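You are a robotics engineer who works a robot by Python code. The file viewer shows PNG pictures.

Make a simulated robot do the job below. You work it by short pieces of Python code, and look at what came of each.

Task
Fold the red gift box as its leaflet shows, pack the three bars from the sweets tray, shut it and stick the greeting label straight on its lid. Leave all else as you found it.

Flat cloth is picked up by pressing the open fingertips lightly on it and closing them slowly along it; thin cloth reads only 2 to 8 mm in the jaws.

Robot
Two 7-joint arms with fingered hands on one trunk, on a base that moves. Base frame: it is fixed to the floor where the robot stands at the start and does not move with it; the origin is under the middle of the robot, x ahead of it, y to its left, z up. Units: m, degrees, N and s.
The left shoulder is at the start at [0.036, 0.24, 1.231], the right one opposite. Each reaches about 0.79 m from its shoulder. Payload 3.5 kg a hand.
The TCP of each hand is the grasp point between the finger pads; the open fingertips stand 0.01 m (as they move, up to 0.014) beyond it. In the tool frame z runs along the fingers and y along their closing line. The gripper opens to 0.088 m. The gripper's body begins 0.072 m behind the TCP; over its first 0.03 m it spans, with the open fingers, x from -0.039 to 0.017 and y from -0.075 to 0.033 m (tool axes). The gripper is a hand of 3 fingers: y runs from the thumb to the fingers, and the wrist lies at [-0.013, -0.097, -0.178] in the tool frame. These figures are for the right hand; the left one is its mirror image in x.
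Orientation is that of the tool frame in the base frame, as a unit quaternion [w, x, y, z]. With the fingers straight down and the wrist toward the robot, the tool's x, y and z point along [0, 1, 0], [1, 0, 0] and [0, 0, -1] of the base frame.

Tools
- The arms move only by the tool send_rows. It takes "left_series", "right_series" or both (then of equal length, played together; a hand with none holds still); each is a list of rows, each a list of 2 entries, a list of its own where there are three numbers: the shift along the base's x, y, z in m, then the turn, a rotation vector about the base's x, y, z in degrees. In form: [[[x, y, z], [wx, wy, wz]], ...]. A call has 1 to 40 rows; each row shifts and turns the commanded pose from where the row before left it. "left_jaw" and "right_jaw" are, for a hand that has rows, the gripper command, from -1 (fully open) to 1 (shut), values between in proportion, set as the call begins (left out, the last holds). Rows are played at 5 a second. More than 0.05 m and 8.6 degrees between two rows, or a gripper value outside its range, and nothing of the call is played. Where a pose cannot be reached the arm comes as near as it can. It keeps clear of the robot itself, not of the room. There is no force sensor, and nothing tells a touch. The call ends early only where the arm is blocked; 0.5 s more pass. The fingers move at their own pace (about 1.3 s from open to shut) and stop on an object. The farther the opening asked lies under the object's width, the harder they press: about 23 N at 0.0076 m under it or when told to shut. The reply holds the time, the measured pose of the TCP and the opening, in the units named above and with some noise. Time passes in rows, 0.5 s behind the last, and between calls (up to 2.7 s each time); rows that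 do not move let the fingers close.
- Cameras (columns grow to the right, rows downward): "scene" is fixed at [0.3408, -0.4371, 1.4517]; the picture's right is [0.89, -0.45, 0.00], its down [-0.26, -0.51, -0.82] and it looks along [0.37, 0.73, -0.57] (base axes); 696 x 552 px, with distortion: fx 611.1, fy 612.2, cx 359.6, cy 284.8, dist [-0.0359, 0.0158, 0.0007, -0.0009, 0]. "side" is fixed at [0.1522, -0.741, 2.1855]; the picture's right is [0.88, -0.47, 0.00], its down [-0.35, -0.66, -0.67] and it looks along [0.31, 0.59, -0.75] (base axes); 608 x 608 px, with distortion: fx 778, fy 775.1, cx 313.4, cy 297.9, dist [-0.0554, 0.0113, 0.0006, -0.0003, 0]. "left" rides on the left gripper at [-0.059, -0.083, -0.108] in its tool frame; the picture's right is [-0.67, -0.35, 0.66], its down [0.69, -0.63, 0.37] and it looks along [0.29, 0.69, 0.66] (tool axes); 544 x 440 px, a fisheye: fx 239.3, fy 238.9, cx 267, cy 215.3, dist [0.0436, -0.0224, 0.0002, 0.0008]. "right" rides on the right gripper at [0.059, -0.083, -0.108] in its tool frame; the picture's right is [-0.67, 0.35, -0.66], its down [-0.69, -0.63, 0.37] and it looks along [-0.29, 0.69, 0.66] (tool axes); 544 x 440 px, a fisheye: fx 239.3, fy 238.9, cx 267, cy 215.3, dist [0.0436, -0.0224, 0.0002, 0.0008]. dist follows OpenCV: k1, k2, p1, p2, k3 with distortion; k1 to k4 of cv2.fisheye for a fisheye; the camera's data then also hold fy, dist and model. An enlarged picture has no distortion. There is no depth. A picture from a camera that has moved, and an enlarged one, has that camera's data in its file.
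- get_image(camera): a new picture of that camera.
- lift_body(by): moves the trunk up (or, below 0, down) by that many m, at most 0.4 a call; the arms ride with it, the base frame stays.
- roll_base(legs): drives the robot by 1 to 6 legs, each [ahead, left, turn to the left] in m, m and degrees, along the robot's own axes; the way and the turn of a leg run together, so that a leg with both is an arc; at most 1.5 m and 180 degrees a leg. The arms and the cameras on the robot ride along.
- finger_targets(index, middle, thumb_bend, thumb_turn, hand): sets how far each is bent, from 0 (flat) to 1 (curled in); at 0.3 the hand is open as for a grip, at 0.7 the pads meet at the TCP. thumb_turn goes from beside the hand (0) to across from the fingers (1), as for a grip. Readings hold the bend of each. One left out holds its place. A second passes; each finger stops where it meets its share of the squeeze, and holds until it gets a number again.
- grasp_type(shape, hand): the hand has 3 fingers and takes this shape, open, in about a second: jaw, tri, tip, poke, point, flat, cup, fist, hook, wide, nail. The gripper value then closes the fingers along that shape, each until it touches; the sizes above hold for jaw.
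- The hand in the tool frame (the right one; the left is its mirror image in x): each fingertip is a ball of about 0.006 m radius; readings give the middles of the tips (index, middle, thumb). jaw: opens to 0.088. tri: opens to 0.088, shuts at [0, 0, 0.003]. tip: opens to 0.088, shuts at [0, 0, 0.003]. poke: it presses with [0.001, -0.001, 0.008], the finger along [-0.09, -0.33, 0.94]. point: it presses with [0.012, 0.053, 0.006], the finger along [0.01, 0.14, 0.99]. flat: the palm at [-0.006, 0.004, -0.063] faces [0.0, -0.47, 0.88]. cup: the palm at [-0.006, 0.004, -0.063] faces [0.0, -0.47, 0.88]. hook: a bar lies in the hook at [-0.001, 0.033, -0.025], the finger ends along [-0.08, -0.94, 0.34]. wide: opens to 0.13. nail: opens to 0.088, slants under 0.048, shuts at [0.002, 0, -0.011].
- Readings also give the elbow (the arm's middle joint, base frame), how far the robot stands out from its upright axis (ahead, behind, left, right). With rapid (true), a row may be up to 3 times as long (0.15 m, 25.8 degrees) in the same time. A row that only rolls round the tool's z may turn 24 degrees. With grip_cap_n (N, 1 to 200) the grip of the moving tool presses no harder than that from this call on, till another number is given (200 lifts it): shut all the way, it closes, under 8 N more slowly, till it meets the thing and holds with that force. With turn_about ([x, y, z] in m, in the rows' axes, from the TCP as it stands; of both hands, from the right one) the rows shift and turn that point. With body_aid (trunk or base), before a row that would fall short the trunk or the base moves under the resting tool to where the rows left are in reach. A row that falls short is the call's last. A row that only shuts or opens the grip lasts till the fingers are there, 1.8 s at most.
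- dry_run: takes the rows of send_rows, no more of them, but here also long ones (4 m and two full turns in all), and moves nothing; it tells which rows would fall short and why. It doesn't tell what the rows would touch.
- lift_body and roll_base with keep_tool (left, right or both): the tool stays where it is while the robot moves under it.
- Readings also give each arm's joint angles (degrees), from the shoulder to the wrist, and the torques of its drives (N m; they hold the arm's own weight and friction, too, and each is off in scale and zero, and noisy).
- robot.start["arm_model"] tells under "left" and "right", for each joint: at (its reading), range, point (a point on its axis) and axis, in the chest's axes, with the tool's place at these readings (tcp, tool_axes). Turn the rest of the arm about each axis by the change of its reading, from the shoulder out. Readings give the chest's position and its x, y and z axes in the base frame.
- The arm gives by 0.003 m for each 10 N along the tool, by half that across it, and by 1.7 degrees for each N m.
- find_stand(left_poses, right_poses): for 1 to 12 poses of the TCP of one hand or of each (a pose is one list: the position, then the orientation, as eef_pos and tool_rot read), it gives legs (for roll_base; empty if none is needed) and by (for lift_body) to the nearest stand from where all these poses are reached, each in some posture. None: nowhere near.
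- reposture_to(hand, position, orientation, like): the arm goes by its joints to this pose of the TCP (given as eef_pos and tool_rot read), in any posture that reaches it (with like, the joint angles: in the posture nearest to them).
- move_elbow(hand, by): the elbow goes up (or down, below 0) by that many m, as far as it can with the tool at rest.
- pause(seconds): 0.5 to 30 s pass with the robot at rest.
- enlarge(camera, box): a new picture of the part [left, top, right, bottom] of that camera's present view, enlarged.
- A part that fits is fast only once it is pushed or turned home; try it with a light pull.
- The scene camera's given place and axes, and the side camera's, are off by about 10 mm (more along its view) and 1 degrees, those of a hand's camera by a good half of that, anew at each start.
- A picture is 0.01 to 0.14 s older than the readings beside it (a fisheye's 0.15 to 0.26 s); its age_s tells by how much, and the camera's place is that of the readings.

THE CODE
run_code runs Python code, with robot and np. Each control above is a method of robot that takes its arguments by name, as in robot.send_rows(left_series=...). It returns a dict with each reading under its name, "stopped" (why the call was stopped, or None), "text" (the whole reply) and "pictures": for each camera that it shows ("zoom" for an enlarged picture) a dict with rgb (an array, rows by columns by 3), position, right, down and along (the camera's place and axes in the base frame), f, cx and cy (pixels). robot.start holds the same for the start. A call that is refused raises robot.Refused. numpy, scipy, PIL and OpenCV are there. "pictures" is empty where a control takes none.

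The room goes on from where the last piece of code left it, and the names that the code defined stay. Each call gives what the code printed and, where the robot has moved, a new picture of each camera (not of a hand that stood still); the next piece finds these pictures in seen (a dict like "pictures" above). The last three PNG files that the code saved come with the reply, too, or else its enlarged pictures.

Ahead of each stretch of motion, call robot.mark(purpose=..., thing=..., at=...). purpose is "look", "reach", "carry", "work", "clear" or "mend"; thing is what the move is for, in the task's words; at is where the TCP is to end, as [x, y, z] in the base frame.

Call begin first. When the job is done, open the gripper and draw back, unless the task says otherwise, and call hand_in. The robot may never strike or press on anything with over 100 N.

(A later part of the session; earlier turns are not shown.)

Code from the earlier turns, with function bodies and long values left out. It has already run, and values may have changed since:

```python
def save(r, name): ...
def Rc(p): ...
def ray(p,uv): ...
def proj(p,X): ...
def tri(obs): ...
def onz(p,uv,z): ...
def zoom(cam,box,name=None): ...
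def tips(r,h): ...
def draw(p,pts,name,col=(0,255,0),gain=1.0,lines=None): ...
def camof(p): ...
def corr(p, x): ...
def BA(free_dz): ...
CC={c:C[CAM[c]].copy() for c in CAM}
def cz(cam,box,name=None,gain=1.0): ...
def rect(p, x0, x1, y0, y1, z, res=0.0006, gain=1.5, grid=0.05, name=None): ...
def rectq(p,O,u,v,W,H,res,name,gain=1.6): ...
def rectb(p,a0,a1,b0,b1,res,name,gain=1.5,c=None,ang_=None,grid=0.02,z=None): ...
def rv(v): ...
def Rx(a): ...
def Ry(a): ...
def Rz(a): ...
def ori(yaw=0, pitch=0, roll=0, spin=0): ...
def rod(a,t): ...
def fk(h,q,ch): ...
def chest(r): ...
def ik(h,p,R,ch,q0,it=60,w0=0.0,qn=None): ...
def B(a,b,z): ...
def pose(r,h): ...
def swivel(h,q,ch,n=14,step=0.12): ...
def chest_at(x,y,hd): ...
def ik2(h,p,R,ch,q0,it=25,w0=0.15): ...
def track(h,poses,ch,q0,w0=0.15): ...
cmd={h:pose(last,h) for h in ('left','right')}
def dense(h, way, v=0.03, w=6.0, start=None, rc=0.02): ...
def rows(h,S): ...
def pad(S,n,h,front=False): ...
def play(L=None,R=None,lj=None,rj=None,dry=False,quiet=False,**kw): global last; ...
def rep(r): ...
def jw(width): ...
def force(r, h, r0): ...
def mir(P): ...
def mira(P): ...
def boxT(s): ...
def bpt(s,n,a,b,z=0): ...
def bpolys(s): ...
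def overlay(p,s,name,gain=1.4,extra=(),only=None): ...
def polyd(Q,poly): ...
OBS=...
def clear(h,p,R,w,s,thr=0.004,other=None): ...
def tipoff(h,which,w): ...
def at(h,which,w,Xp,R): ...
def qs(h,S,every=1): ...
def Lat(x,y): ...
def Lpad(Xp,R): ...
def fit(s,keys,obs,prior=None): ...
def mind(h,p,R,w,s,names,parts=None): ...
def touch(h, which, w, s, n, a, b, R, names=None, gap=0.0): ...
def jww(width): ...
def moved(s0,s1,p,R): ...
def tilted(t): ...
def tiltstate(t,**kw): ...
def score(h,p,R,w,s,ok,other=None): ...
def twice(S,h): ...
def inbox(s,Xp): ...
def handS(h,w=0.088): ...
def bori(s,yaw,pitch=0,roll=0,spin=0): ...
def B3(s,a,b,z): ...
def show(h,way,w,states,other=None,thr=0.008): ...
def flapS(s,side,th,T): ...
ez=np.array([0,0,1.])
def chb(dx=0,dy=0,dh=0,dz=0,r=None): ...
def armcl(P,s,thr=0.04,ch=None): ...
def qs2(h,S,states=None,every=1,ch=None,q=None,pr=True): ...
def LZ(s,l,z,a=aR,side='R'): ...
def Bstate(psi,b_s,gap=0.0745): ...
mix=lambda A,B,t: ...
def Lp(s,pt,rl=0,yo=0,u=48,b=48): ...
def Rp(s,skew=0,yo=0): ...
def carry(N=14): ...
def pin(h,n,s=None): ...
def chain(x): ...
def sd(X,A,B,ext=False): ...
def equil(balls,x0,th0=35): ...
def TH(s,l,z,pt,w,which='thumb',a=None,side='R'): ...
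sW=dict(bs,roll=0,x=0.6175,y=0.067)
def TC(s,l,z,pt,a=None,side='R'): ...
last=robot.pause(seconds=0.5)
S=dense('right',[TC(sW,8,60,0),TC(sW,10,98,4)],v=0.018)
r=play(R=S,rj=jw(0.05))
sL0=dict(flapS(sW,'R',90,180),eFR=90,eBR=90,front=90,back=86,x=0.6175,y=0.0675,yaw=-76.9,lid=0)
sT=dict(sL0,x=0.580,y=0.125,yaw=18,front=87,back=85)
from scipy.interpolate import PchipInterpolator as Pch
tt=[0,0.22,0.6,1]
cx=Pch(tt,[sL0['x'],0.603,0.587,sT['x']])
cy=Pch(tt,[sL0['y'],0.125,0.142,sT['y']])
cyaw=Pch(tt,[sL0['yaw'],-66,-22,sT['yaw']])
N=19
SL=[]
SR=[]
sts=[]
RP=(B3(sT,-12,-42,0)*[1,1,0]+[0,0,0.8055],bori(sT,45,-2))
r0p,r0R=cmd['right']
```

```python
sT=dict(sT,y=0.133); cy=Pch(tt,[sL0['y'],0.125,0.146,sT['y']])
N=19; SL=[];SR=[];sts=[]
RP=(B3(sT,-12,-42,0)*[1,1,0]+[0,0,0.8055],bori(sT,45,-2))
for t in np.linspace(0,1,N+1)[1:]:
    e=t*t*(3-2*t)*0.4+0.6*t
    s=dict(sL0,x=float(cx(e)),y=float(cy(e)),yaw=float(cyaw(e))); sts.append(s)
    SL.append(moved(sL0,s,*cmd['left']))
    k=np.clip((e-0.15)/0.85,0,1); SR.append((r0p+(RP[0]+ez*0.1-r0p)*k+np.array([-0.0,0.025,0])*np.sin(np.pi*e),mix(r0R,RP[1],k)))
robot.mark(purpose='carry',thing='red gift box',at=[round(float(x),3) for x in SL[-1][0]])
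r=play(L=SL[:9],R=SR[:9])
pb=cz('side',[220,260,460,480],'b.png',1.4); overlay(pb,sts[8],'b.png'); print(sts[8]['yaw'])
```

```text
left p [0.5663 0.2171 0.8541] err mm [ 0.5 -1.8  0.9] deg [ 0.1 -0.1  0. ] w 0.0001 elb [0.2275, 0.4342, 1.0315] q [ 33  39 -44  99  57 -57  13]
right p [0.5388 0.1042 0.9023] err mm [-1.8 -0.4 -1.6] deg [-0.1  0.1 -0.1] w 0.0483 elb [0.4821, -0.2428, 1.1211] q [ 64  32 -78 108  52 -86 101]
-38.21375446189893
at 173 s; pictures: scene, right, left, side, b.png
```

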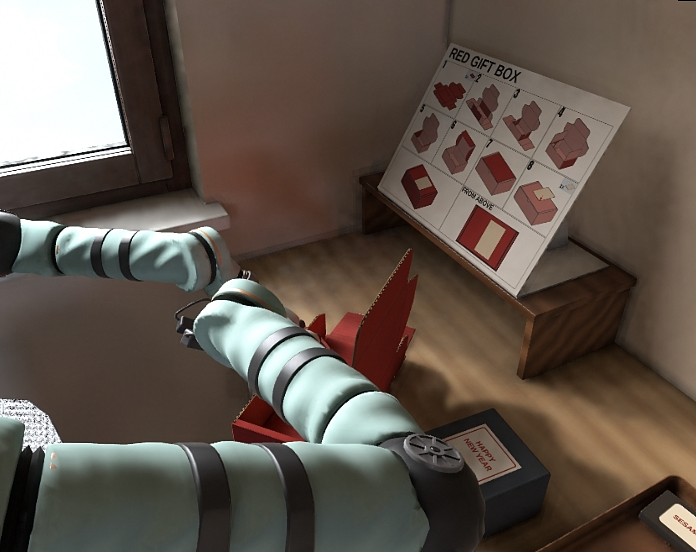

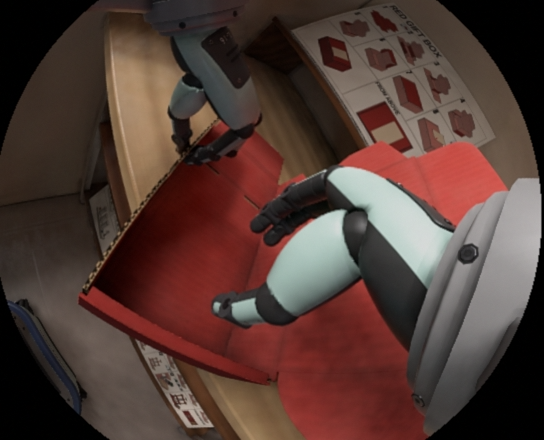

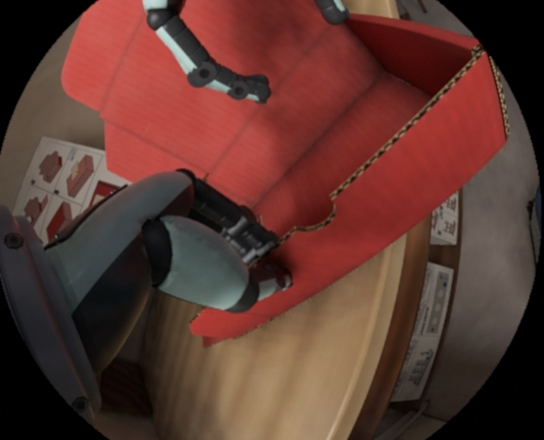

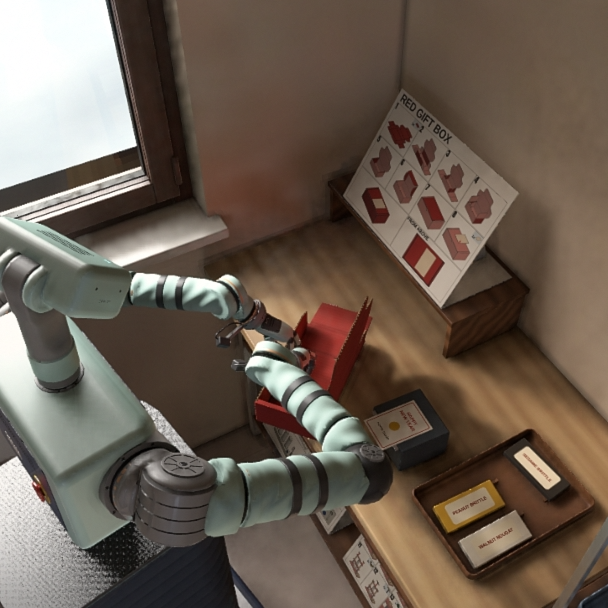

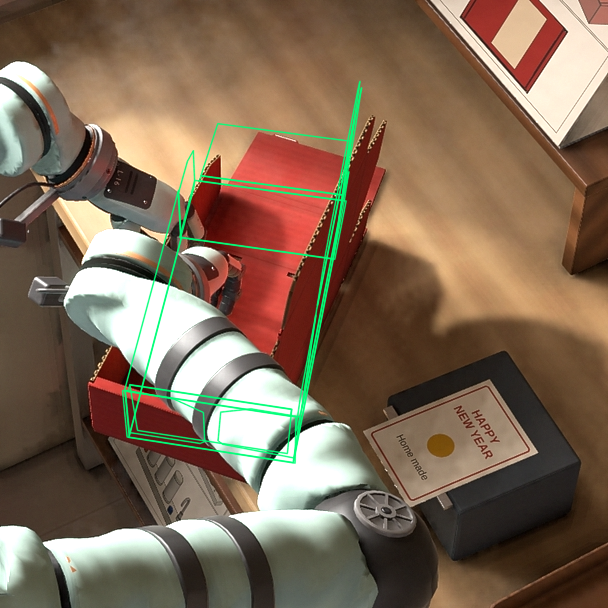

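```python
pl=corr(seen['left'],CC['left']); pr=corr(seen['right'],CC['right'])
obs=[(pb,'iL',(-63,247.5,1.35),(251,131)),(pb,'iL',(63,247.5,1.35),(386,169)),(pb,'dL',(244,156,0),(386,121)),(pb,'eBL',(119,168,0),(371,202)),(pb,'eFL',(-119,168,0),(220,155)),(pb,'oR',(-70.5,-175,-1.35),(89,381)),(pb,'oR',(-70.5,-107,-1.35),(93,432)),
(pl,'front',(-137,-105.7,0),(478,52)),(pl,'floor',(69,-99,1.35),(385,69)),(pr,'oR',(-70.5,-175,0),(80,299)),(pr,'oR',(70.5,-175,0),(270,384))]
sM=fit(dict(sts[8],yaw=-50),['x','y','yaw','front','back'],obs); print(pin('left','front',sM))
lag=sts[8]['yaw']-sM['yaw']
t2=[0,0.45,1]; cx=Pch(t2,[sM['x'],0.586,sT['x']]); cy=Pch(t2,[sM['y'],0.146,sT['y']]); cyaw=Pch(t2,[sM['yaw'],-20,sT['yaw']])
N=13; SL2=[];SR2=[];st2=[]; r1p,r1R=cmd['right']
for t in np.linspace(0,1,N+1)[1:]:
    e=t*t*(3-2*t)*0.3+0.7*t
    s=dict(sM,x=float(cx(e)),y=float(cy(e)),yaw=float(cyaw(e))); st2.append(s)
    SL2.append(moved(sM,s,*cmd['left'])); SR2.append((r1p+(RP[0]+ez*0.1-r1p)*e,mix(r1R,RP[1],e)))
    P_=np.concatenate([np.linspace(Pn[i],Pn[(i+1)%len(Pn)],16) for n,Pn in bpolys(s).items() for i in range(len(Pn))])
    if round(t*N)%2==1: print(round(t,2),{n:int(1000*np.linalg.norm(P_-np.clip(P_,*OBS[n]),axis=1).min()) for n in('disp','label')},clear('right',*SR2[-1],0.088,s,0.02,other=(*SL2[-1],0.003)))
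qs2('left',SL2,st2,4)
```

```text
{'x': 0.5758, 'y': 0.1369, 'yaw': -48.9, 'front': 93.5, 'back': 83.7} res [ 5  2 -3  0  0  0 -1 -1  1  3  0  5  1  0  1 -1 -1  4  0 -3  1 -1]
[-118.6   46.7   -1.6]
0.08 {'disp': 71, 'label': 63} {'HANDS index-index': 49}
0.23 {'disp': 60, 'label': 46} {}
0.38 {'disp': 40, 'label': 25} {}
0.54 {'disp': 18, 'label': 25} {}
0.69 {'disp': 20, 'label': 33} {'HANDS cam-wrist': 48}
0.85 {'disp': 29, 'label': 43} {'HANDS cam-wrist': 34}
1.0 {'disp': 39, 'label': 52} {'HANDS cam-wrist': 25}
3 [0.55  0.22  0.853] [ 29  36 -44 105  39 -68  42] err 0.000 elb [0.21 0.42 1.01] wr [0.44 0.25 1.02] {}
7 [0.524 0.2   0.853] [ 22  24 -42 110  24 -93  69] err 0.000 elb [0.19 0.36 0.97] wr [0.41 0.18 1.02] {}
11 [0.504 0.164 0.853] [  17    5  -40  106   10 -113   86] err 0.000 elb [0.18 0.27 0.94] wr [0.4  0.11 1.02] {}
12 [0.501 0.156 0.853] [  16    1  -40  104    6 -115   89] err 0.000 elb [0.18 0.25 0.94] wr [0.4  0.09 1.02] {}
at 173 s; pictures: none, as the robot has not moved
```

```python
r=play(L=SL2,R=SR2,rj=-1)
pa=cz('scene',[150,240,500,550],'a.png',1.4); pb=cz('side',[190,250,440,470],'b.png',1.4); overlay(pb,st2[-1],'b.png')
```

```text
left p [0.5006 0.1538 0.8544] err mm [-0.1 -2.2  1.2] deg [-0.1 -0.1 -0. ] w 0.0 elb [0.1682, 0.2368, 0.9402] q [  14   -1  -39  104    4 -115   87]
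right p [0.5808 0.0882 0.9045] err mm [-0.8 -1.1 -1. ] deg [-0. -0.  0.] w 0.0826 elb [0.4939, -0.2671, 1.1702] q [ 72  40 -82  96  71 -50  44]
at 177 s; pictures: scene, right, left, side, a.png, b.png
```

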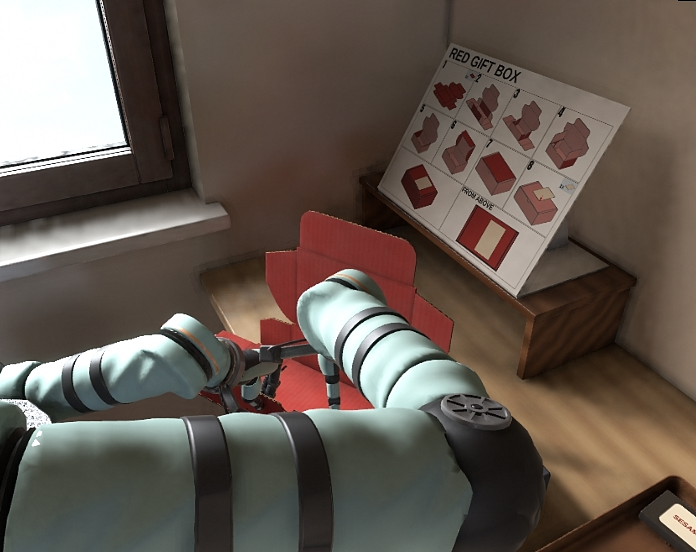

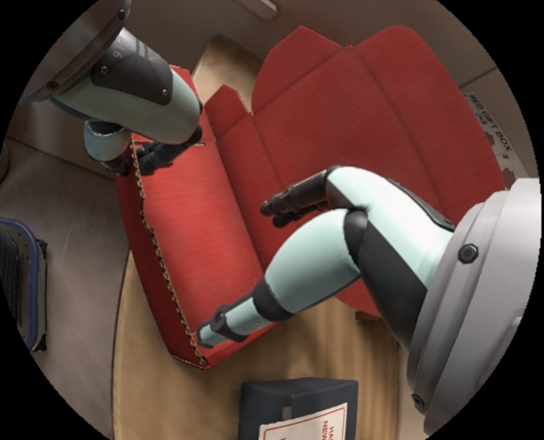

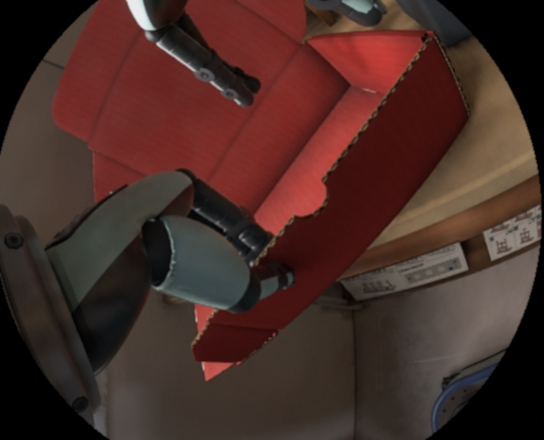

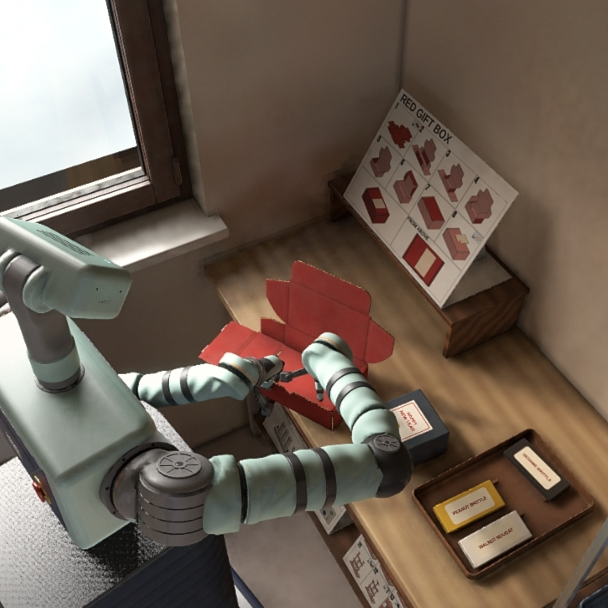

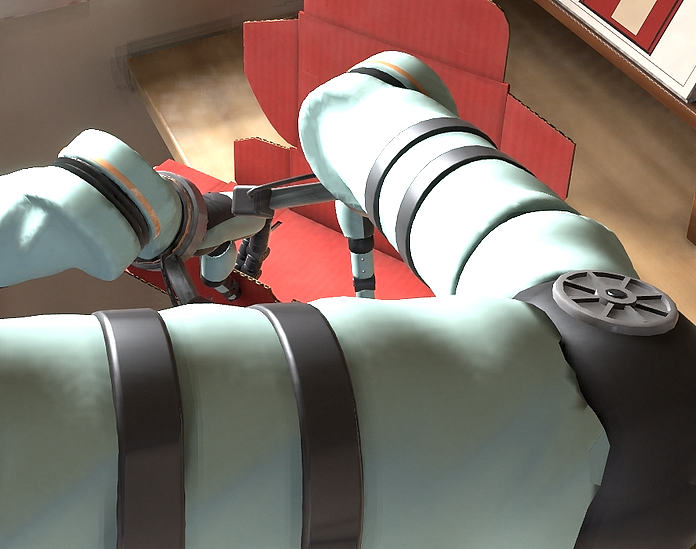

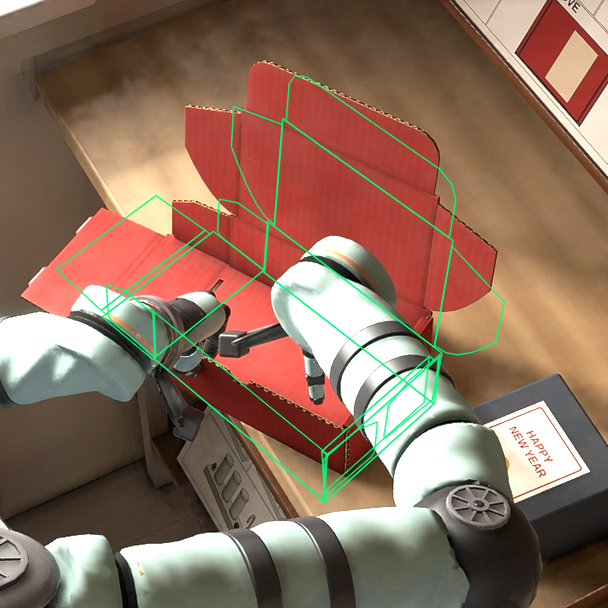

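```python
pl=corr(seen['left'],CC['left']); pr=corr(seen['right'],CC['right'])
obs=[(pb,'iL',(-63,247.5,1.35),(22,296)),(pb,'iL',(63,247.5,1.35),(106,209)),(pb,'dL',(244,156,0),(186,106)),(pb,'dR',(244,-156,0),(497,251)),(pb,'eBL',(119,168,0),(173,201)),(pb,'oR',(-70.5,-107,-1.35),(344,474)),(pb,'floor',(36.5,100.5,1.35),(217,287)),
(pa,'dL',(244,156,0),(244,23)),(pa,'dR',(244,-156,0),(575,145)),(pa,'eBL',(119,168,0),(234,141)),(pa,'iL',(63,247.5,1.35),(167,160)),
(pl,'front',(-137,-105.7,0),(427,38)),(pl,'floor',(69,-99,1.35),(349,85)),(pr,'oR',(-70.5,-175,0),(205,368)),(pr,'eBL',(119,168,0),(224,85)),(pr,'dL',(244,156,0),(302,26))]
bs=fit(dict(st2[-1],yaw=30,front=90),['x','y','yaw','front','back','lid'],obs); print(pin('left','front',bs))
overlay(pr,bs,'o1.png')
print('edge a at b=',[(b,round((0.523-bs['x']+b/1000*np.sin(np.radians(bs['yaw'])))/np.cos(np.radians(bs['yaw']))*1000)) for b in(-100,-50,0,100,175,247)])
```

```text
{'x': 0.5826, 'y': 0.1511, 'yaw': 30.1, 'front': 91.8, 'back': 87.7, 'lid': -5.0} res [ 1 -1 -2 -2 -1  0  0  0  0  1  3  3 -2  2 -1 -1  1 -1  1  1  4 -1  0  1  1  2  0  0  0  0  0  0]
[-119.    44.6   -3.3]
edge a at b= [(-100, -127), (-50, -98), (0, -69), (100, -11), (175, 33), (247, 74)]
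at 177 s; pictures: o1.png
```

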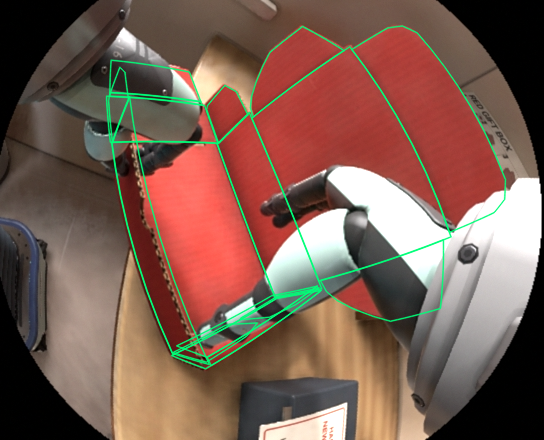

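```python
s2=dict(bs,front=87,back=85,lid=-2)
RP=(B3(s2,-10,-42,0)*[1,1,0]+[0,0,0.805],bori(s2,45,-2)); RO=(*RP,0.088)
w=0.04
# front ear
wF=[at('left','thumb',w,B3(s2,-84,70,48),bori(s2,-2,6,4))+(0.012,),at('left','thumb',w,B3(s2,-84,146,42),bori(s2,-8,4,-6))+(0.025,)]; stF=[s2,s2]
for ph,yw in [(10,-14),(30,-24),(50,-34),(72,-44),(94,-54),(115,-62),(134,-68)]:
    s=dict(s2,eFL=ph); wF.append(touch('left','thumb',w,s,'eFL',-69-40,104.3+44,bori(s2,yw,2,-8),['eFL'])); stF.append(s)
show('left',wF,w,stF,RO)
s3=dict(s2,eFL=75); wc=0.004
wB=[at('left','thumb',w,B3(s2,-30,128,52),bori(s2,-52,2,-14))+(0.025,),
    (B3(s2,5,170,78),bori(s2,-30,0,-34),0.025),(B3(s2,70,200,52),bori(s2,-14,0,-48),0.028),(B3(s2,108,190,40),bori(s2,-10,0,-50),0.025),(B3(s2,106,152,34),bori(s2,-10,0,-50),0.018)]
stB=[s3]*5
for ph,yw in [(12,-10),(32,-10),(52,-10),(72,-10),(94,-10),(115,-8),(134,-6)]:
    s=dict(s3,eBL=ph); wB.append(touch('left','thumb',wc,s,'eBL',69+33,104.3+44,bori(s2,yw,0,-50),['eBL'])); stB.append(s)
show('left',wB,wc,stB,RO)
SF=dense('left',wF,v=0.015,w=6); SB=dense('left',wB,v=0.015,w=7,start=SF[-1])
print(len(SF),len(SB)); q=qs2('left',SF,stF,4); q=qs2('left',SB,stB,4,q=q)
```

```text
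[0.498 0.181 0.856] [[-32, 63, 53], [-32, 77, 54], [-84, 70, 48]] {'thumb-front': 5, 'HANDS cam-cam': 47}
[0.46  0.245 0.849] [[-33, 134, 46], [-31, 148, 45], [-84, 146, 42]] {'thumb-eFL': 5}
[0.472 0.252 0.846] [[-21, 132, 42], [-18, 145, 41], [-71, 149, 40]] {'thumb-eFL': 0}
[0.487 0.253 0.847] [[-9, 121, 43], [-4, 133, 41], [-55, 146, 41]] {'thumb-eFL': 0}
[0.503 0.248 0.847] [[-1, 105, 44], [6, 117, 42], [-42, 138, 41]] {'thumb-eFL': 0}
[0.518 0.238 0.848] [[3, 85, 44], [12, 95, 43], [-32, 125, 42]] {'thumb-eFL': 0}
[0.529 0.222 0.848] [[0, 64, 45], [11, 72, 43], [-27, 109, 42]] {'thumb-eFL': 0}
[0.534 0.204 0.848] [[-8, 44, 45], [5, 50, 43], [-28, 92, 42]] {'thumb-eFL': 0, 'HANDS middle-index': 40}
[0.534 0.187 0.848] [[-19, 29, 44], [-6, 34, 42], [-34, 79, 42]] {'thumb-eFL': 0, 'HANDS middle-index': 21}
[0.517 0.238 0.858] [[-12, 98, 54], [-2, 106, 51], [-19, 114, 53]] {'thumb-eFL': -7}
[0.502 0.301 0.88 ] [[9, 161, 78], [15, 171, 70], [-3, 173, 76]] {}
[0.543 0.359 0.854] [[77, 193, 54], [79, 202, 43], [62, 200, 50]] {}
[0.581 0.37  0.842] [[115, 183, 42], [117, 192, 31], [100, 189, 38]] {}
[0.598 0.336 0.836] [[113, 145, 36], [115, 154, 25], [98, 151, 32]] {'thumb-eBL': 1}
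[0.584 0.328 0.836] [[98, 146, 36], [99, 154, 25], [82, 151, 32]] {'thumb-eBL': 0}
[0.566 0.313 0.838] [[74, 142, 38], [76, 151, 27], [59, 148, 34]] {'thumb-eBL': 0}
[0.557 0.296 0.839] [[57, 131, 39], [59, 140, 29], [42, 137, 36]] {'index-eBL': 5, 'thumb-eBL': 0}
[0.555 0.281 0.84 ] [[48, 119, 40], [50, 128, 29], [33, 125, 36]] {'index-eBL': 0, 'thumb-eBL': 1}
[0.555 0.27  0.841] [[43, 110, 40], [44, 118, 30], [27, 116, 37]] {'index-eBL': 0, 'thumb-eBL': 7}
[0.559 0.257 0.841] [[40, 97, 41], [41, 106, 30], [24, 102, 37]] {'middle-back': 6, 'index-eBL': 0, 'middle-eBL': 5, 'index-dL': 8}
[0.564 0.247 0.841] [[39, 86, 41], [40, 95, 30], [23, 91, 37]] {'index-back': 4, 'middle-back': -1, 'thumb-eFL': 3, 'index-eBL': 2, 'middle-eBL': 0, 'index-dL': 5}
16 21
3 [0.476 0.218 0.852] [   8   15  -33  118   16 -101   81] err 0.000 elb [0.12 0.32 0.94] wr [0.37 0.19 1.02] {}
7 [0.485 0.253 0.847] [ 13  36 -33 116  37 -79  69] err 0.000 elb [0.13 0.42 0.99] wr [0.38 0.28 1.02] {}
11 [0.52  0.235 0.848] [ 28  45 -44 106  55 -60  45] err 0.000 elb [0.19 0.46 1.04] wr [0.43 0.3  1.02] {}
15 [0.534 0.187 0.848] [ 41  43 -55  96  75 -52  17] err 0.000 elb [0.25 0.45 1.06] wr [0.48 0.28 1.02] {}
3 [0.511 0.261 0.866] [ 31  56 -47 103  75 -44  35] err 0.000 elb [0.18 0.49 1.08] wr [0.43 0.36 1.02] {}
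7 [0.519 0.326 0.869] [ 22  60 -40  96  92 -30  30] err 0.000 elb [0.14 0.5  1.08] wr [0.41 0.44 1.  ] {}
11 [0.585 0.361 0.84 ] [ 23  45 -30  74 104 -30  17] err 0.000 elb [0.17 0.46 1.03] wr [0.44 0.46 0.95] {}
15 [0.569 0.316 0.838] [ 21  45 -35  84  85 -24  34] err 0.000 elb [0.16 0.46 1.03] wr [0.43 0.42 0.94] {}
19 [0.558 0.261 0.841] [ 16  40 -33  93  57 -28  60] err 0.000 elb [0.14 0.44 1.  ] wr [0.41 0.36 0.95] {}
20 [0.564 0.247 0.841] [ 15  35 -30  94  48 -32  66] err 0.000 elb [0.14 0.42 0.99] wr [0.42 0.34 0.95] {}
at 177 s; pictures: none, as the robot has not moved
```

```python
wB=[at('left','thumb',w,B3(s2,-24,128,54),bori(s2,-54,2,-12))+(0.022,),
    (B3(s2,12,168,70),bori(s2,-32,0,-28),0.025),(B3(s2,55,202,52),bori(s2,-16,0,-40),0.028)]+[at('left','fingers',w,B3(s2,*x),bori(s2,-10,0,-43))+(0.02,) for x in[(98,188,36),(94,152,32)]]
stB=[s3]*5
for ph,yw in [(12,-10),(32,-8),(52,-4),(72,0),(94,5),(115,10),(134,14)]:
    s=dict(s3,eBL=ph); wB.append(touch('left','fingers',w,s,'eBL',69+33,104.3+44,bori(s2,yw,0,-43),['eBL'])); stB.append(s)
show('left',wB,w,stB,RO)
SB=dense('left',wB,v=0.015,w=7,start=SF[-1])
q=qs2('left',SF,stF,40); q=qs2('left',SB,stB,4,q=q)
# flap
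s4=dict(s3,eBL=75); aL=-22; wc=0.002
wC=[at('left','fingers',w,B3(s2,40,140,42),bori(s2,6,0,-45))+(0.025,),(B3(s2,0,215,45),bori(s2,-8,0,-52),0.03),(B3(s2,aL,272,22),bori(s2,-15,0,-60),0.028),(B3(s2,aL,268,-17),bori(s2,-15,0,-62),0.02),(B3(s2,aL,238,-17),bori(s2,-15,0,-62),0.016)]
show('left',wC,wc,[s4]*5,RO)
Ra=bori(s2,-15,0,-62); wD=[]; stD=[]
for th,T,r_,k,Rk in [(10,6,56,0,None),(28,16,50,0.1,None),(48,30,42,0.3,None),(64,46,36,0.55,None),(74,68,36,0.8,None),(78,92,38,1,18),(82,114,42,1,-5)]:
    s=flapS(s4,'L',th,T); R_=mix(Ra,bori(s2,-90,30),k) if Rk is None else bori(s2,-90,Rk)
    wD.append(touch('left','fingers',wc,s,'iL',aL,181.5+r_,R_,['iL','sL','oL'])); stD.append(s)
show('left',wD,wc,stD,RO)
SC=dense('left',wC,v=0.02,w=7,start=SB[-1]); SD=dense('left',wD,v=0.018,w=7,start=SC[-1]); print(len(SF),len(SB),len(SC),len(SD))
q=qs2('left',SC,s4,4,q=q); q=qs2('left',SD,stD,3,q=q)
```

```text
[0.522 0.24  0.86 ] [[3, 83, 57], [14, 91, 54], [-24, 128, 54]] {'thumb-eFL': 3}
[0.509 0.302 0.872] [[31, 149, 70], [38, 160, 63], [-11, 181, 67]] {}
[0.529 0.353 0.854] [[79, 189, 53], [82, 200, 44], [29, 207, 50]] {}
[0.548 0.354 0.842] [[97, 183, 41], [99, 193, 31], [46, 196, 37]] {}
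[0.563 0.321 0.838] [[93, 147, 37], [95, 157, 27], [42, 160, 33]] {}
[0.545 0.308 0.838] [[71, 144, 38], [73, 154, 28], [20, 157, 34]] {'index-eBL': 0, 'middle-eBL': 4}
[0.534 0.298 0.84 ] [[57, 142, 39], [59, 152, 29], [6, 153, 35]] {'index-eBL': 0, 'middle-eBL': 7}
[0.527 0.284 0.841] [[44, 135, 40], [45, 145, 31], [-8, 143, 37]] {'index-eBL': 0}
[0.524 0.267 0.842] [[34, 124, 41], [34, 134, 31], [-19, 128, 38]] {'thumb-eFL': 2, 'index-eBL': 0}
[0.527 0.248 0.842] [[28, 109, 41], [27, 119, 32], [-25, 108, 38]] {'thumb-eFL': -9, 'index-eBL': 0}
[0.537 0.232 0.842] [[28, 92, 41], [26, 101, 32], [-24, 86, 38]] {'thumb-eFL': -8, 'index-eBL': 0}
[0.55  0.22  0.842] [[34, 77, 41], [31, 87, 32], [-18, 68, 38]] {'thumb-eFL': 5, 'index-eBL': 0}
15 [0.534 0.187 0.848] [ 41  43 -55  96  75 -52  17] err 0.000 elb [0.25 0.45 1.06] wr [0.48 0.28 1.02] {}
3 [0.517 0.262 0.864] [ 32  55 -48 103  73 -46  34] err 0.000 elb [0.19 0.49 1.08] wr [0.44 0.35 1.03] {}
7 [0.519 0.329 0.863] [ 23  60 -41  97  81 -33  38] err 0.000 elb [0.15 0.5  1.08] wr [0.41 0.43 1.  ] {}
11 [0.559 0.329 0.839] [ 22  50 -38  88  70 -26  50] err 0.000 elb [0.15 0.48 1.04] wr [0.42 0.42 0.96] {}
15 [0.527 0.285 0.841] [ 10  41 -28 102  43 -38  74] err 0.000 elb [0.11 0.44 1.  ] wr [0.38 0.36 0.96] {}
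19 [0.539 0.23  0.842] [  5  20 -24 107  16 -55  94] err 0.000 elb [0.1  0.34 0.95] wr [0.38 0.27 0.96] {}
20 [0.55  0.22  0.842] [  6  16 -24 105  11 -58  98] err 0.000 elb [0.11 0.32 0.94] wr [0.39 0.25 0.96] {}
[0.525 0.277 0.848] [[22, 133, 47], [21, 143, 37], [7, 135, 43]] {'index-eBL': 7, 'thumb-eBL': 8}
[0.475 0.337 0.847] [[6, 209, 47], [8, 217, 36], [-7, 214, 43]] {}
[0.427 0.375 0.824] [[-16, 265, 25], [-15, 272, 13], [-30, 271, 21]] {'wrist-sill': 5}
[0.429 0.372 0.785] [[-16, 261, -14], [-15, 268, -26], [-30, 267, -18]] {}
[0.444 0.346 0.785] [[-16, 231, -14], [-15, 238, -26], [-30, 237, -18]] {'index-iL': -6, 'middle-iL': 6, 'thumb-iL': 4}
[0.436 0.347 0.815] [[-23, 237, 16], [-21, 243, 3], [-36, 242, 11]] {'index-iL': 0}
[0.446 0.33  0.864] [[-24, 216, 65], [-20, 222, 54], [-36, 223, 60]] {'index-iL': 0}
[0.468 0.293 0.898] [[-26, 172, 100], [-18, 178, 90], [-35, 182, 92]] {'index-iL': 0, 'middle-iL': 6}
[0.489 0.258 0.906] [[-27, 130, 108], [-16, 135, 101], [-32, 142, 99]] {'index-iL': 0, 'middle-iL': 2, 'thumb-iL': 8}
[0.507 0.231 0.901] [[-29, 99, 101], [-15, 101, 98], [-28, 112, 93]] {'index-iL': 1, 'middle-iL': 0, 'thumb-iL': 2}
[0.517 0.216 0.89 ] [[-29, 82, 88], [-15, 82, 88], [-24, 95, 83]] {'index-iL': 2, 'middle-iL': 2, 'thumb-iL': 0}
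[0.524 0.204 0.875] [[-29, 68, 69], [-15, 68, 69], [-24, 83, 71]] {'index-iL': 2, 'middle-iL': 2, 'thumb-iL': 0, 'HANDS middle-index': 45}
16 21 12 21
3 [0.501 0.306 0.847] [  5  48 -29 105  39 -28  81] err 0.000 elb [0.08 0.46 1.02] wr [0.35 0.38 0.96] {}
7 [0.427 0.375 0.822] [ 28  73 -79  87  32  37  79] err 0.000 elb [0.13 0.53 1.13] wr [0.29 0.5  0.9 ] {'sill': 14}
11 [0.444 0.346 0.785] [ 25  62 -73  79  25  36  83] err 0.000 elb [0.14 0.51 1.09] wr [0.31 0.48 0.86] {'sill': 32}
2 [0.44  0.34  0.834] [ 23  70 -68  92  26  30  83] err 0.000 elb [0.12 0.52 1.12] wr [0.31 0.47 0.91] {}
5 [0.454 0.316 0.877] [ 25  73 -66  99  23  24  80] err 0.000 elb [0.12 0.53 1.14] wr [0.33 0.46 0.95] {}
8 [0.475 0.282 0.901] [ 33  72 -68 102  16  21  76] err 0.000 elb [0.15 0.53 1.14] wr [0.36 0.43 0.98] {}
11 [0.494 0.25  0.905] [ 41  68 -73 101   6  21  70] err 0.000 elb [0.18 0.52 1.15] wr [0.4  0.41 0.99] {}
14 [0.509 0.228 0.899] [ 52  65 -82  99  -4  20  66] err 0.000 elb [0.22 0.51 1.16] wr [0.43 0.38 1.  ] {}
17 [0.518 0.215 0.889] [  75   60 -105  100   -8   11   74] err 0.000 elb [0.29 0.48 1.22] wr [0.46 0.34 1.03] {}
20 [0.524 0.204 0.875] [ 101   40 -135   97    6    6   87] err 0.000 elb [0.37 0.38 1.3 ] wr [0.49 0.28 1.06] {}
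at 177 s; pictures: none, as the robot has not moved
```

```python
SL1=dense('left',[wF[0][:2]+(0.009,),wF[1]],v=0.015,w=5)
SR1=[cmd['right']]*2+dense('right',[(RP[0]+ez*0.016,RP[1],0.02),RP+(0.008,)])
print(len(SL1),len(SR1),[clear('right',*a_,0.088,s2,0.01,other=(*b_,0.04)) for a_,b_ in zip(SR1,pad(SL1,len(SR1),'left'))])
r0=last
robot.mark(purpose='reach',thing='left front ear and floor of the red gift box',at=[round(float(x),3) for x in SL1[-1][0]])
r=play(L=SL1,R=SR1,lj=jw(w)); print(np.round(force(r,'right',r0),1),r['right_bend'],[inbox(s2,t) for t in tips(r,'right')])
SF=dense('left',wF[2:],v=0.015,w=6); SB=dense('left',wB,v=0.015,w=7,start=SF[-1])
pb=cz('side',[190,250,440,470],'b.png',1.4); overlay(pb,s2,'b.png')
d=robot.dry_run(left_series=rows('left',SF+SB)); print(d['text'])
```

```text
6 9 [{'HANDS cam-wrist': 34}, {'HANDS cam-wrist': 44}, {'thumb-front': 10, 'HANDS cam-cam': 42}, {'thumb-front': 3}, {'thumb-front': 8}, {}, {'index-floor': 6, 'middle-floor': 6, 'thumb-floor': 9, 'index-table': 8, 'middle-table': 8}, {'index-floor': -2, 'middle-floor': -2, 'thumb-floor': 2, 'index-table': 1, 'middle-table': 1, 'thumb-table': 4}, {'index-floor': -6, 'middle-floor': -6, 'thumb-floor': -6, 'index-table': -6, 'middle-table': -6, 'thumb-table': -3}]
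STOPPED stopped in row 8 (right hand): the arm was blocked; the commanded pose is now the measured one
time_s: 179.6
left_eef_pos: [0.4602, 0.2404, 0.8505]
left_tool_rot: [0.059, 0.553, 0.831, 0.003]
left_width: 0.0396
left_shape: jaw
left_bend: [0.52, 0.52, 0.52, 1.0]
left_fingertips: [[-0.0047, 0.0266, 0.0029], [0.0098, 0.0258, 0.0029], [0.0002, -0.0267, 0.0015]]
left_joint angles: [5.8, 22.9, -31.4, 121.8, 21.8, -96.1, 81.2]
left_joint torques: [4.97, 1.11, 1.85, 4.74, -0.29, 0.11, 0.05]
left_elbow: [0.1037, 0.3561, 0.9478]
right_eef_pos: [0.5895, 0.1031, 0.8688]
right_tool_rot: [-0.01, 0.146, 0.987, -0.064]
right_width: 0.0825
right_shape: jaw
right_bend: [0.31, 0.3, 0.3, 0.97]
right_fingertips: [[0.004, 0.0485, 0.0038], [-0.0096, 0.0501, 0.0034], [0.0016, -0.0507, 0.0015]]
right_joint angles: [73.7, 31.6, -86.0, 80.3, 87.8, -47.7, 18.7]
right_joint torques: [9.08, 2.01, 1.37, -1.25, -0.67, 0.7, -0.39]
right_elbow: [0.4972, -0.2233, 1.1592]
left joints allow a turn about the tool's z of: [320.0, -50.0]
right joints allow a turn about the tool's z of: [120.0, -60.0]
trunk travel left (down, up): [-0.307, 0.148]
robot x, y, heading: [0.1083, 0.0114, 12.1]
stands out: [0.537, 0.265, 0.413, 0.377]
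chest position: [0.096, 0.0035, 1.2301]
chest axes: [[0.9762, 0.2089, -0.0584], [-0.2092, 0.9779, 0.0003], [0.0572, 0.0119, 0.9983]]
stopped in row 8 (right hand): the arm was blocked; the commanded pose is now the measured one
left p [0.4602 0.2404 0.8505] err mm [-0.3 -5.1  1.7] deg [0.5 0.2 0.4] w 0.0396 elb [0.1037, 0.3561, 0.9478] q [  6  23 -31 122  22 -96  81]
right p [0.5895 0.1031 0.8688] err mm [-5.5 -6.7 63.8] deg [-5.2  1.5 -2. ] w 0.0825 elb [0.4972, -0.2233, 1.1592] q [ 74  32 -86  80  88 -48  19]
[-6.9 -9.6 20.6] [0.31, 0.3, 0.3, 0.97] [array([ 14., -10.,  57.]), array([ 24., -18.,  57.]), array([-56., -78.,  72.])]
every row is in reach
left fingertips at the last pose, as now bent (base frame): [[0.574, 0.229, 0.843], [0.567, 0.236, 0.832], [0.533, 0.195, 0.84]]
at 180 s; pictures: scene, right, left, side, b.png
```

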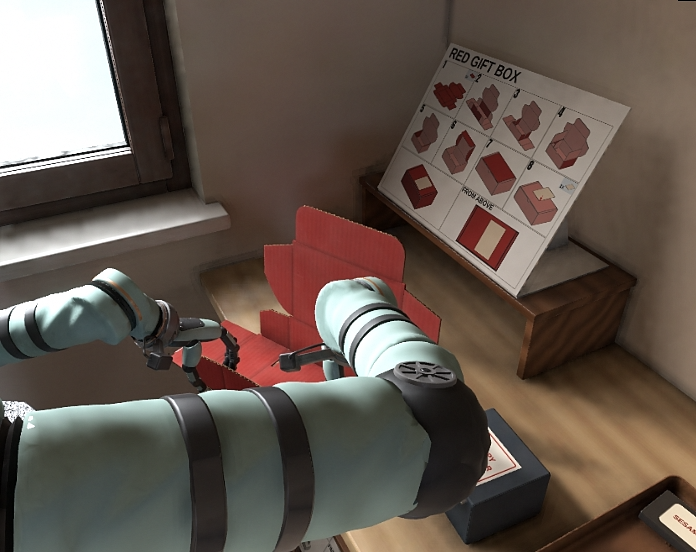

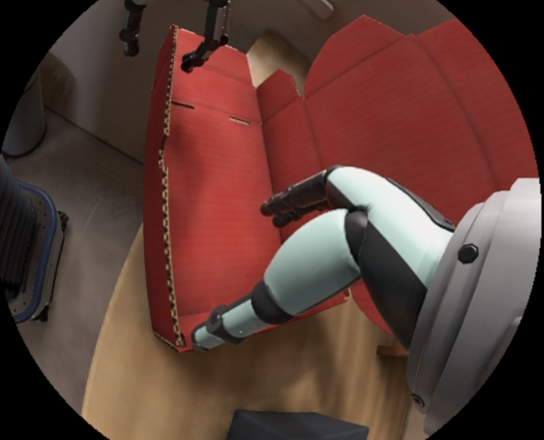

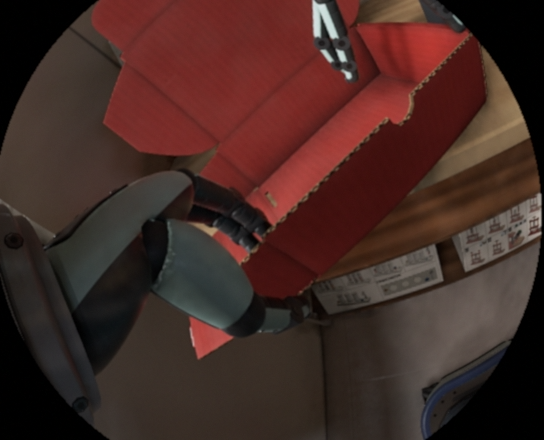

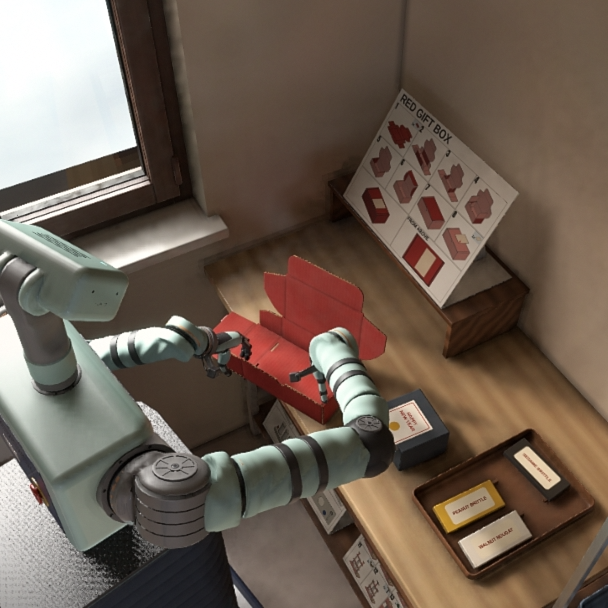

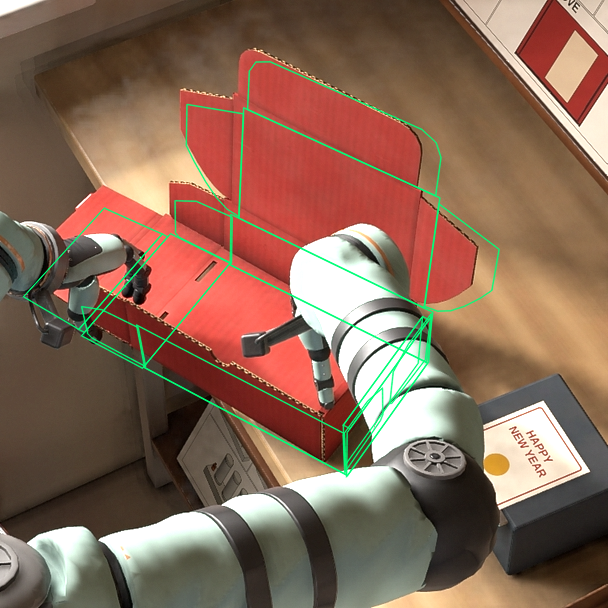

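```python
for h in('left','right'): cmd[h]=pose(last,h)
pl=corr(seen['left'],CC['left']); pr=corr(seen['right'],CC['right']); pa=cz('scene',[150,190,500,500],'a.png',1.4)
obs=[(pb,'iL',(63,247.5,1.35),(104,186)),(pb,'dL',(244,156,0),(181,89)),(pb,'dR',(244,-156,0),(476,238)),(pb,'eBL',(119,168,0),(170,181)),(pb,'oR',(-70.5,-107,-1.35),(324,460)),(pb,'floor',(36.5,100.5,1.35),(206,271)),
(pl,'front',(-137,-105.7,0),(473,37)),(pl,'floor',(69,-99,1.35),(381,71)),(pl,'floor',(-36.5,100.5,1.35),(271,198)),(pl,'dL',(244,156,0),(104,123)),(pr,'eBL',(119,168,0),(277,69)),(pr,'dL',(244,156,0),(364,15)),(pr,'floor',(36.5,100.5,1.35),(239,121)),(pr,'floor',(-36.5,100.5,1.35),(183,105))]
bs=fit(dict(s2,y=0.172),['x','y','yaw','front','back','lid'],obs)
overlay(pr,bs,'o1.png')
print([inbox(bs,t) for t in tips(last,'right')],[inbox(bs,t) for t in tips(last,'left')])
```

```text
{'x': 0.579, 'y': 0.174, 'yaw': 27.0, 'front': 90.2, 'back': 87.2, 'lid': -3.2} res [-2 -1 -2 -1  1  6 -1  1  0  1  0 -1  0 -4 -3  5 33 47 -1  2  4  1  2  2  4  2  1  2]
[array([  7., -31.,  57.]), array([ 18., -39.,  57.]), array([ -59., -103.,   72.])] [array([-50., 106.,  48.]), array([-49., 121.,  47.]), array([-102.,  115.,   45.])]
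at 180 s; pictures: a.png, o1.png
```

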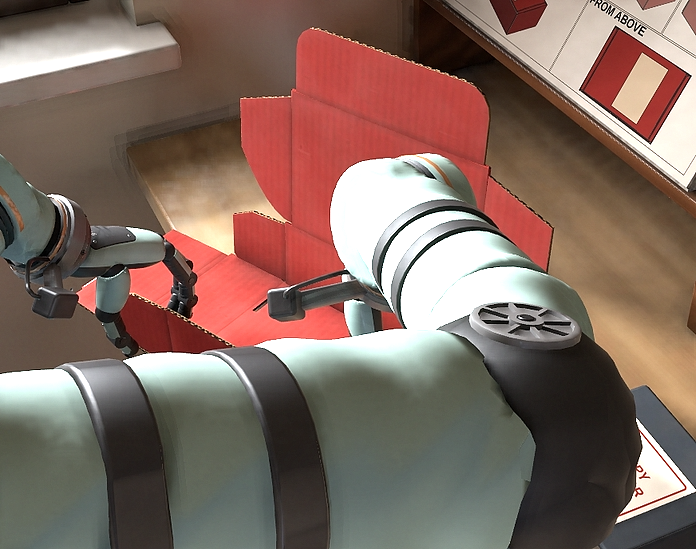

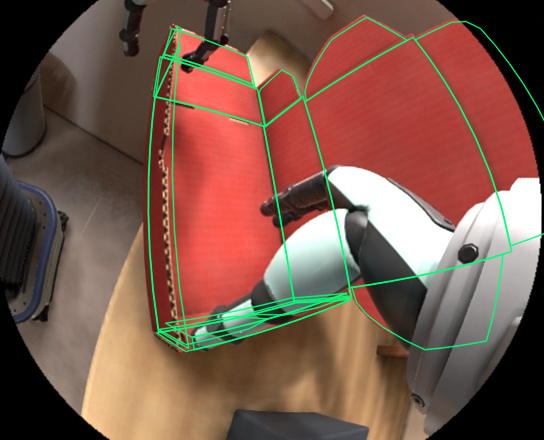

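```python
s2=dict(bs,front=88,back=86.5,lid=-3)
RP=(B3(s2,-4,-36,0)*[1,1,0]+[0,0,0.8052],bori(s2,46,-2)); RO=(*RP,0.088)
print(clear('right',*RP,0.088,s2,0.02))
w=0.04
wF=[at('left','thumb',w,B3(s2,-86,146,42),bori(s2,-8,4,-6))+(0.02,)]; stF=[s2]
for ph,yw in [(10,-14),(30,-24),(50,-34),(72,-44),(94,-54),(115,-62),(133,-68)]:
    s=dict(s2,eFL=ph); wF.append(touch('left','thumb',w,s,'eFL',-69-40,104.3+44,bori(s2,yw,2,-8),['eFL'])); stF.append(s)
print(clear('left',*wF[-1],w,stF[-1],0.005,other=RO))
SR1=dense('right',[(cmd['right'][0]+ez*0.012,RP[1],0.012),(RP[0]+ez*0.075,RP[1],0.015),(RP[0]+ez*0.014,RP[1],0.018),RP+(0.007,)],w=3)
print([clear('right',*a_,0.088,s2,0.004) for a_ in SR1[:7]])
SL1=pad(dense('left',wF[:1]),len(SR1),'left',front=True)
robot.mark(purpose='mend',thing='floor of the red gift box',at=[round(float(x),3) for x in RP[0]])
r=play(L=SL1,R=SR1); print(r['right_bend'],[inbox(s2,t) for t in tips(r,'right')])
pb=cz('side',[190,250,440,470],'b.png',1.4); overlay(pb,s2,'b.png')
```

```text
{'index-floor': -6, 'middle-floor': -6, 'thumb-floor': -5, 'index-table': -6, 'middle-table': -6, 'thumb-table': -3}
{'thumb-eFL': 0, 'HANDS middle-index': 16}
[{'thumb-eFR': 2, 'thumb-oR': -1, 'thumb-sR': -1, 'thumb-iR': 0}, {'thumb-oR': 3, 'thumb-sR': 2, 'thumb-iR': 2}, {}, {}, {}, {}, {}]
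left p [0.4624 0.2731 0.8476] err mm [ 1.8 -1.  -1.2] deg [ 0.2 -0.2 -0.2] w 0.0396 elb [0.0993, 0.3898, 0.9615] q [  6  30 -28 121  27 -88  76]
right p [0.5945 0.1429 0.8107] err mm [2.7 2.8 5.5] deg [ 3.8 -1.8  0.5] w 0.0866 elb [0.4762, -0.2004, 1.1063] q [ 65  23 -83  68  79 -33   8]
[0.31, 0.31, 0.28, 0.97] [array([30.,  3.,  7.]), array([40., -5.,  6.]), array([-35., -71.,   6.])]
at 183 s; pictures: scene, right, left, side, b.png
```

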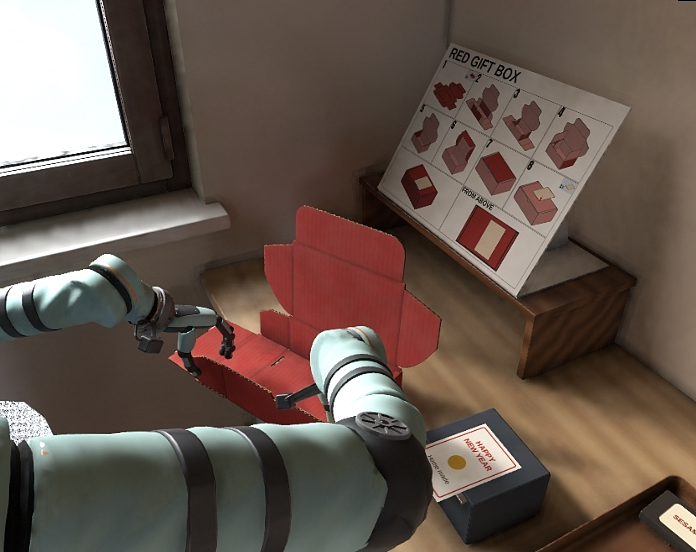

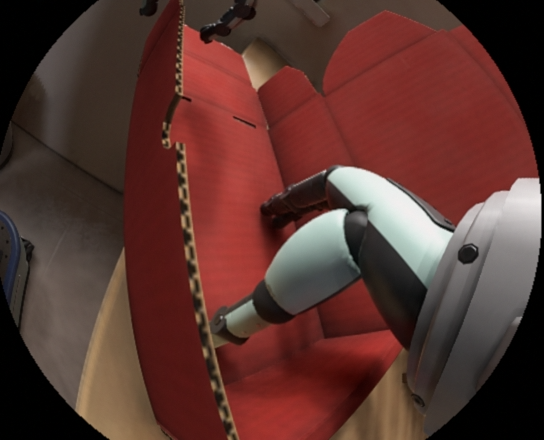

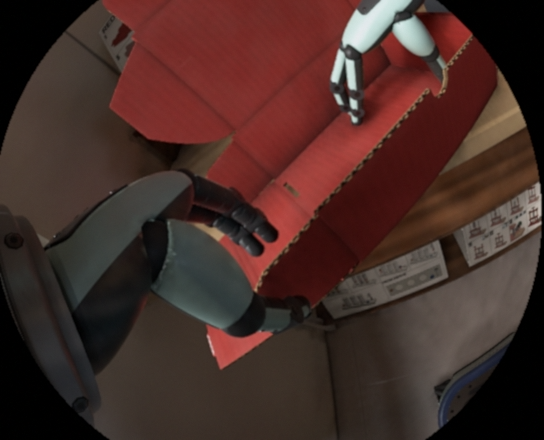

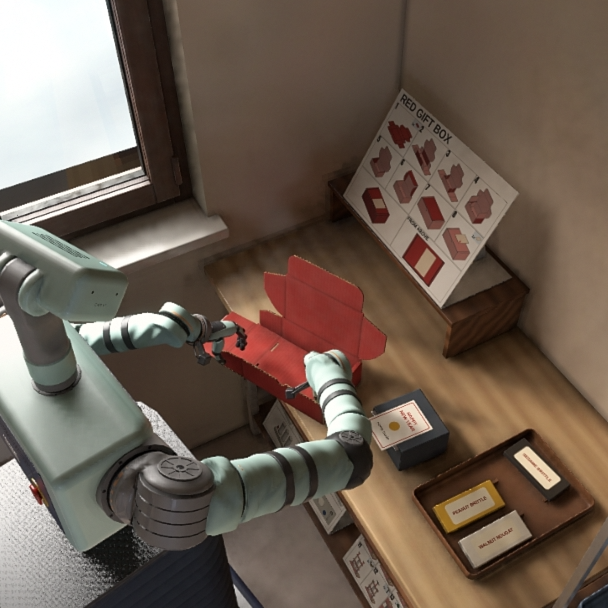

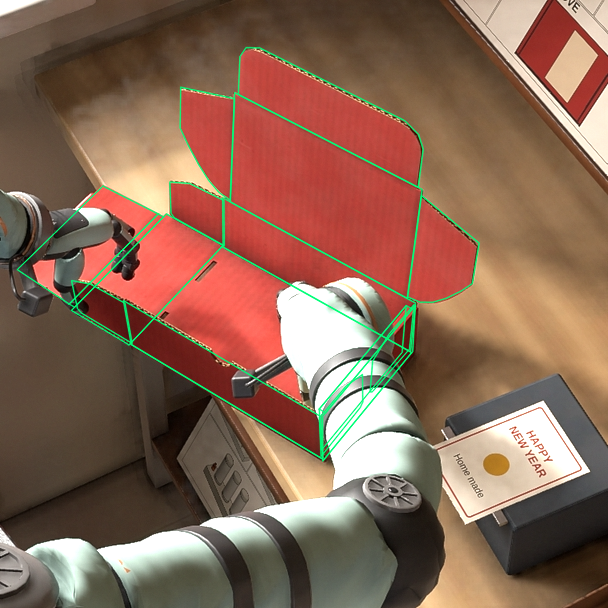

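```python
s3=dict(s2,eFL=75)
wB=[at('left','thumb',w,B3(s2,-24,130,54),bori(s2,-52,2,-12))+(0.022,),
    (B3(s2,12,170,70),bori(s2,-28,0,-26),0.025),(B3(s2,55,203,52),bori(s2,-10,0,-38),0.028)]+[at('left','fingers',w,B3(s2,*x),bori(s2,-5,0,-41))+(0.02,) for x in[(98,189,36),(93,152,32)]]
stB=[s3]*5
for ph,yw in [(12,-5),(32,-3),(52,0),(72,3),(94,7),(115,11),(133,14)]:
    s=dict(s3,eBL=ph); wB.append(touch('left','fingers',w,s,'eBL',69+33,104.3+44,bori(s2,yw,0,-41),['eBL'])); stB.append(s)
RO=(*pose(last,'right'),0.088)
print([clear('left',*x[:2],w,s,0.004,other=RO) for x,s in zip(wF+wB,stF+stB)])
SF=dense('left',wF[1:],v=0.015,w=6); SF+=[SF[-1]]; SB=dense('left',wB,v=0.015,w=7,start=SF[-1])
q=qs2('left',SF+SB,None,5); print(len(SF+SB))
robot.mark(purpose='work',thing='left ears of the red gift box',at=[round(float(x),3) for x in SB[-1][0]])
r=play(L=SF+SB)
pb=cz('side',[190,250,440,470],'b.png',1.4); pa=cz('scene',[130,190,480,500],'a.png',1.4)
```

```text
[{}, {'thumb-eFL': 0}, {'thumb-eFL': 0}, {'thumb-eFL': 0}, {'thumb-eFL': 0}, {'thumb-eFL': 0}, {'thumb-eFL': 0, 'HANDS middle-index': 33}, {'thumb-eFL': 0, 'HANDS middle-index': 16}, {}, {}, {}, {}, {}, {'index-eBL': 0, 'middle-eBL': 3}, {'index-eBL': 0}, {'index-eBL': 0}, {'thumb-eFL': -1, 'index-eBL': 0}, {'thumb-eFL': -8, 'index-eBL': 0}, {'thumb-eFL': -7, 'index-eBL': 0}, {'index-eBL': 0}]
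4 [0.507 0.275 0.847] [ 23  47 -39 107  52 -61  49] err 0.000 elb [0.16 0.47 1.04] wr [0.41 0.33 1.02] {}
9 [0.534 0.227 0.847] [ 39  47 -53  94  80 -51  12] err 0.000 elb [0.23 0.46 1.07] wr [0.47 0.32 1.02] {}
14 [0.522 0.274 0.861] [ 35  54 -49  99  79 -48  22] err 0.000 elb [0.2  0.49 1.08] wr [0.45 0.36 1.03] {}
19 [0.523 0.353 0.864] [ 24  60 -40  95  83 -35  36] err 0.000 elb [0.14 0.51 1.09] wr [0.41 0.44 1.01] {}
24 [0.566 0.34  0.838] [ 23  48 -36  87  67 -29  53] err 0.000 elb [0.16 0.47 1.04] wr [0.43 0.42 0.96] {}
29 [0.528 0.283 0.841] [  8  36 -25 104  34 -46  83] err 0.000 elb [0.1  0.42 0.98] wr [0.38 0.34 0.97] {}
32 [0.549 0.245 0.841] [  9  22 -25 104  18 -57  95] err 0.000 elb [0.12 0.36 0.95] wr [0.39 0.28 0.97] {}
33
left p [0.5512 0.244  0.8401] err mm [ 1.9 -0.9 -0.9] deg [ 0.2 -0.1  0.2] w 0.0395 elb [0.113, 0.3114, 0.9351] q [  5  12 -16 104  19 -57  81]
right p [0.594  0.1428 0.8106] err mm [2.2 2.7 5.4] deg [ 3.3 -1.4  0.4] w 0.0789 elb [0.4722, -0.1945, 1.1045] q [ 65  23 -84  67  80 -33   7]
at 191 s; pictures: scene, right, left, side, b.png, a.png
```

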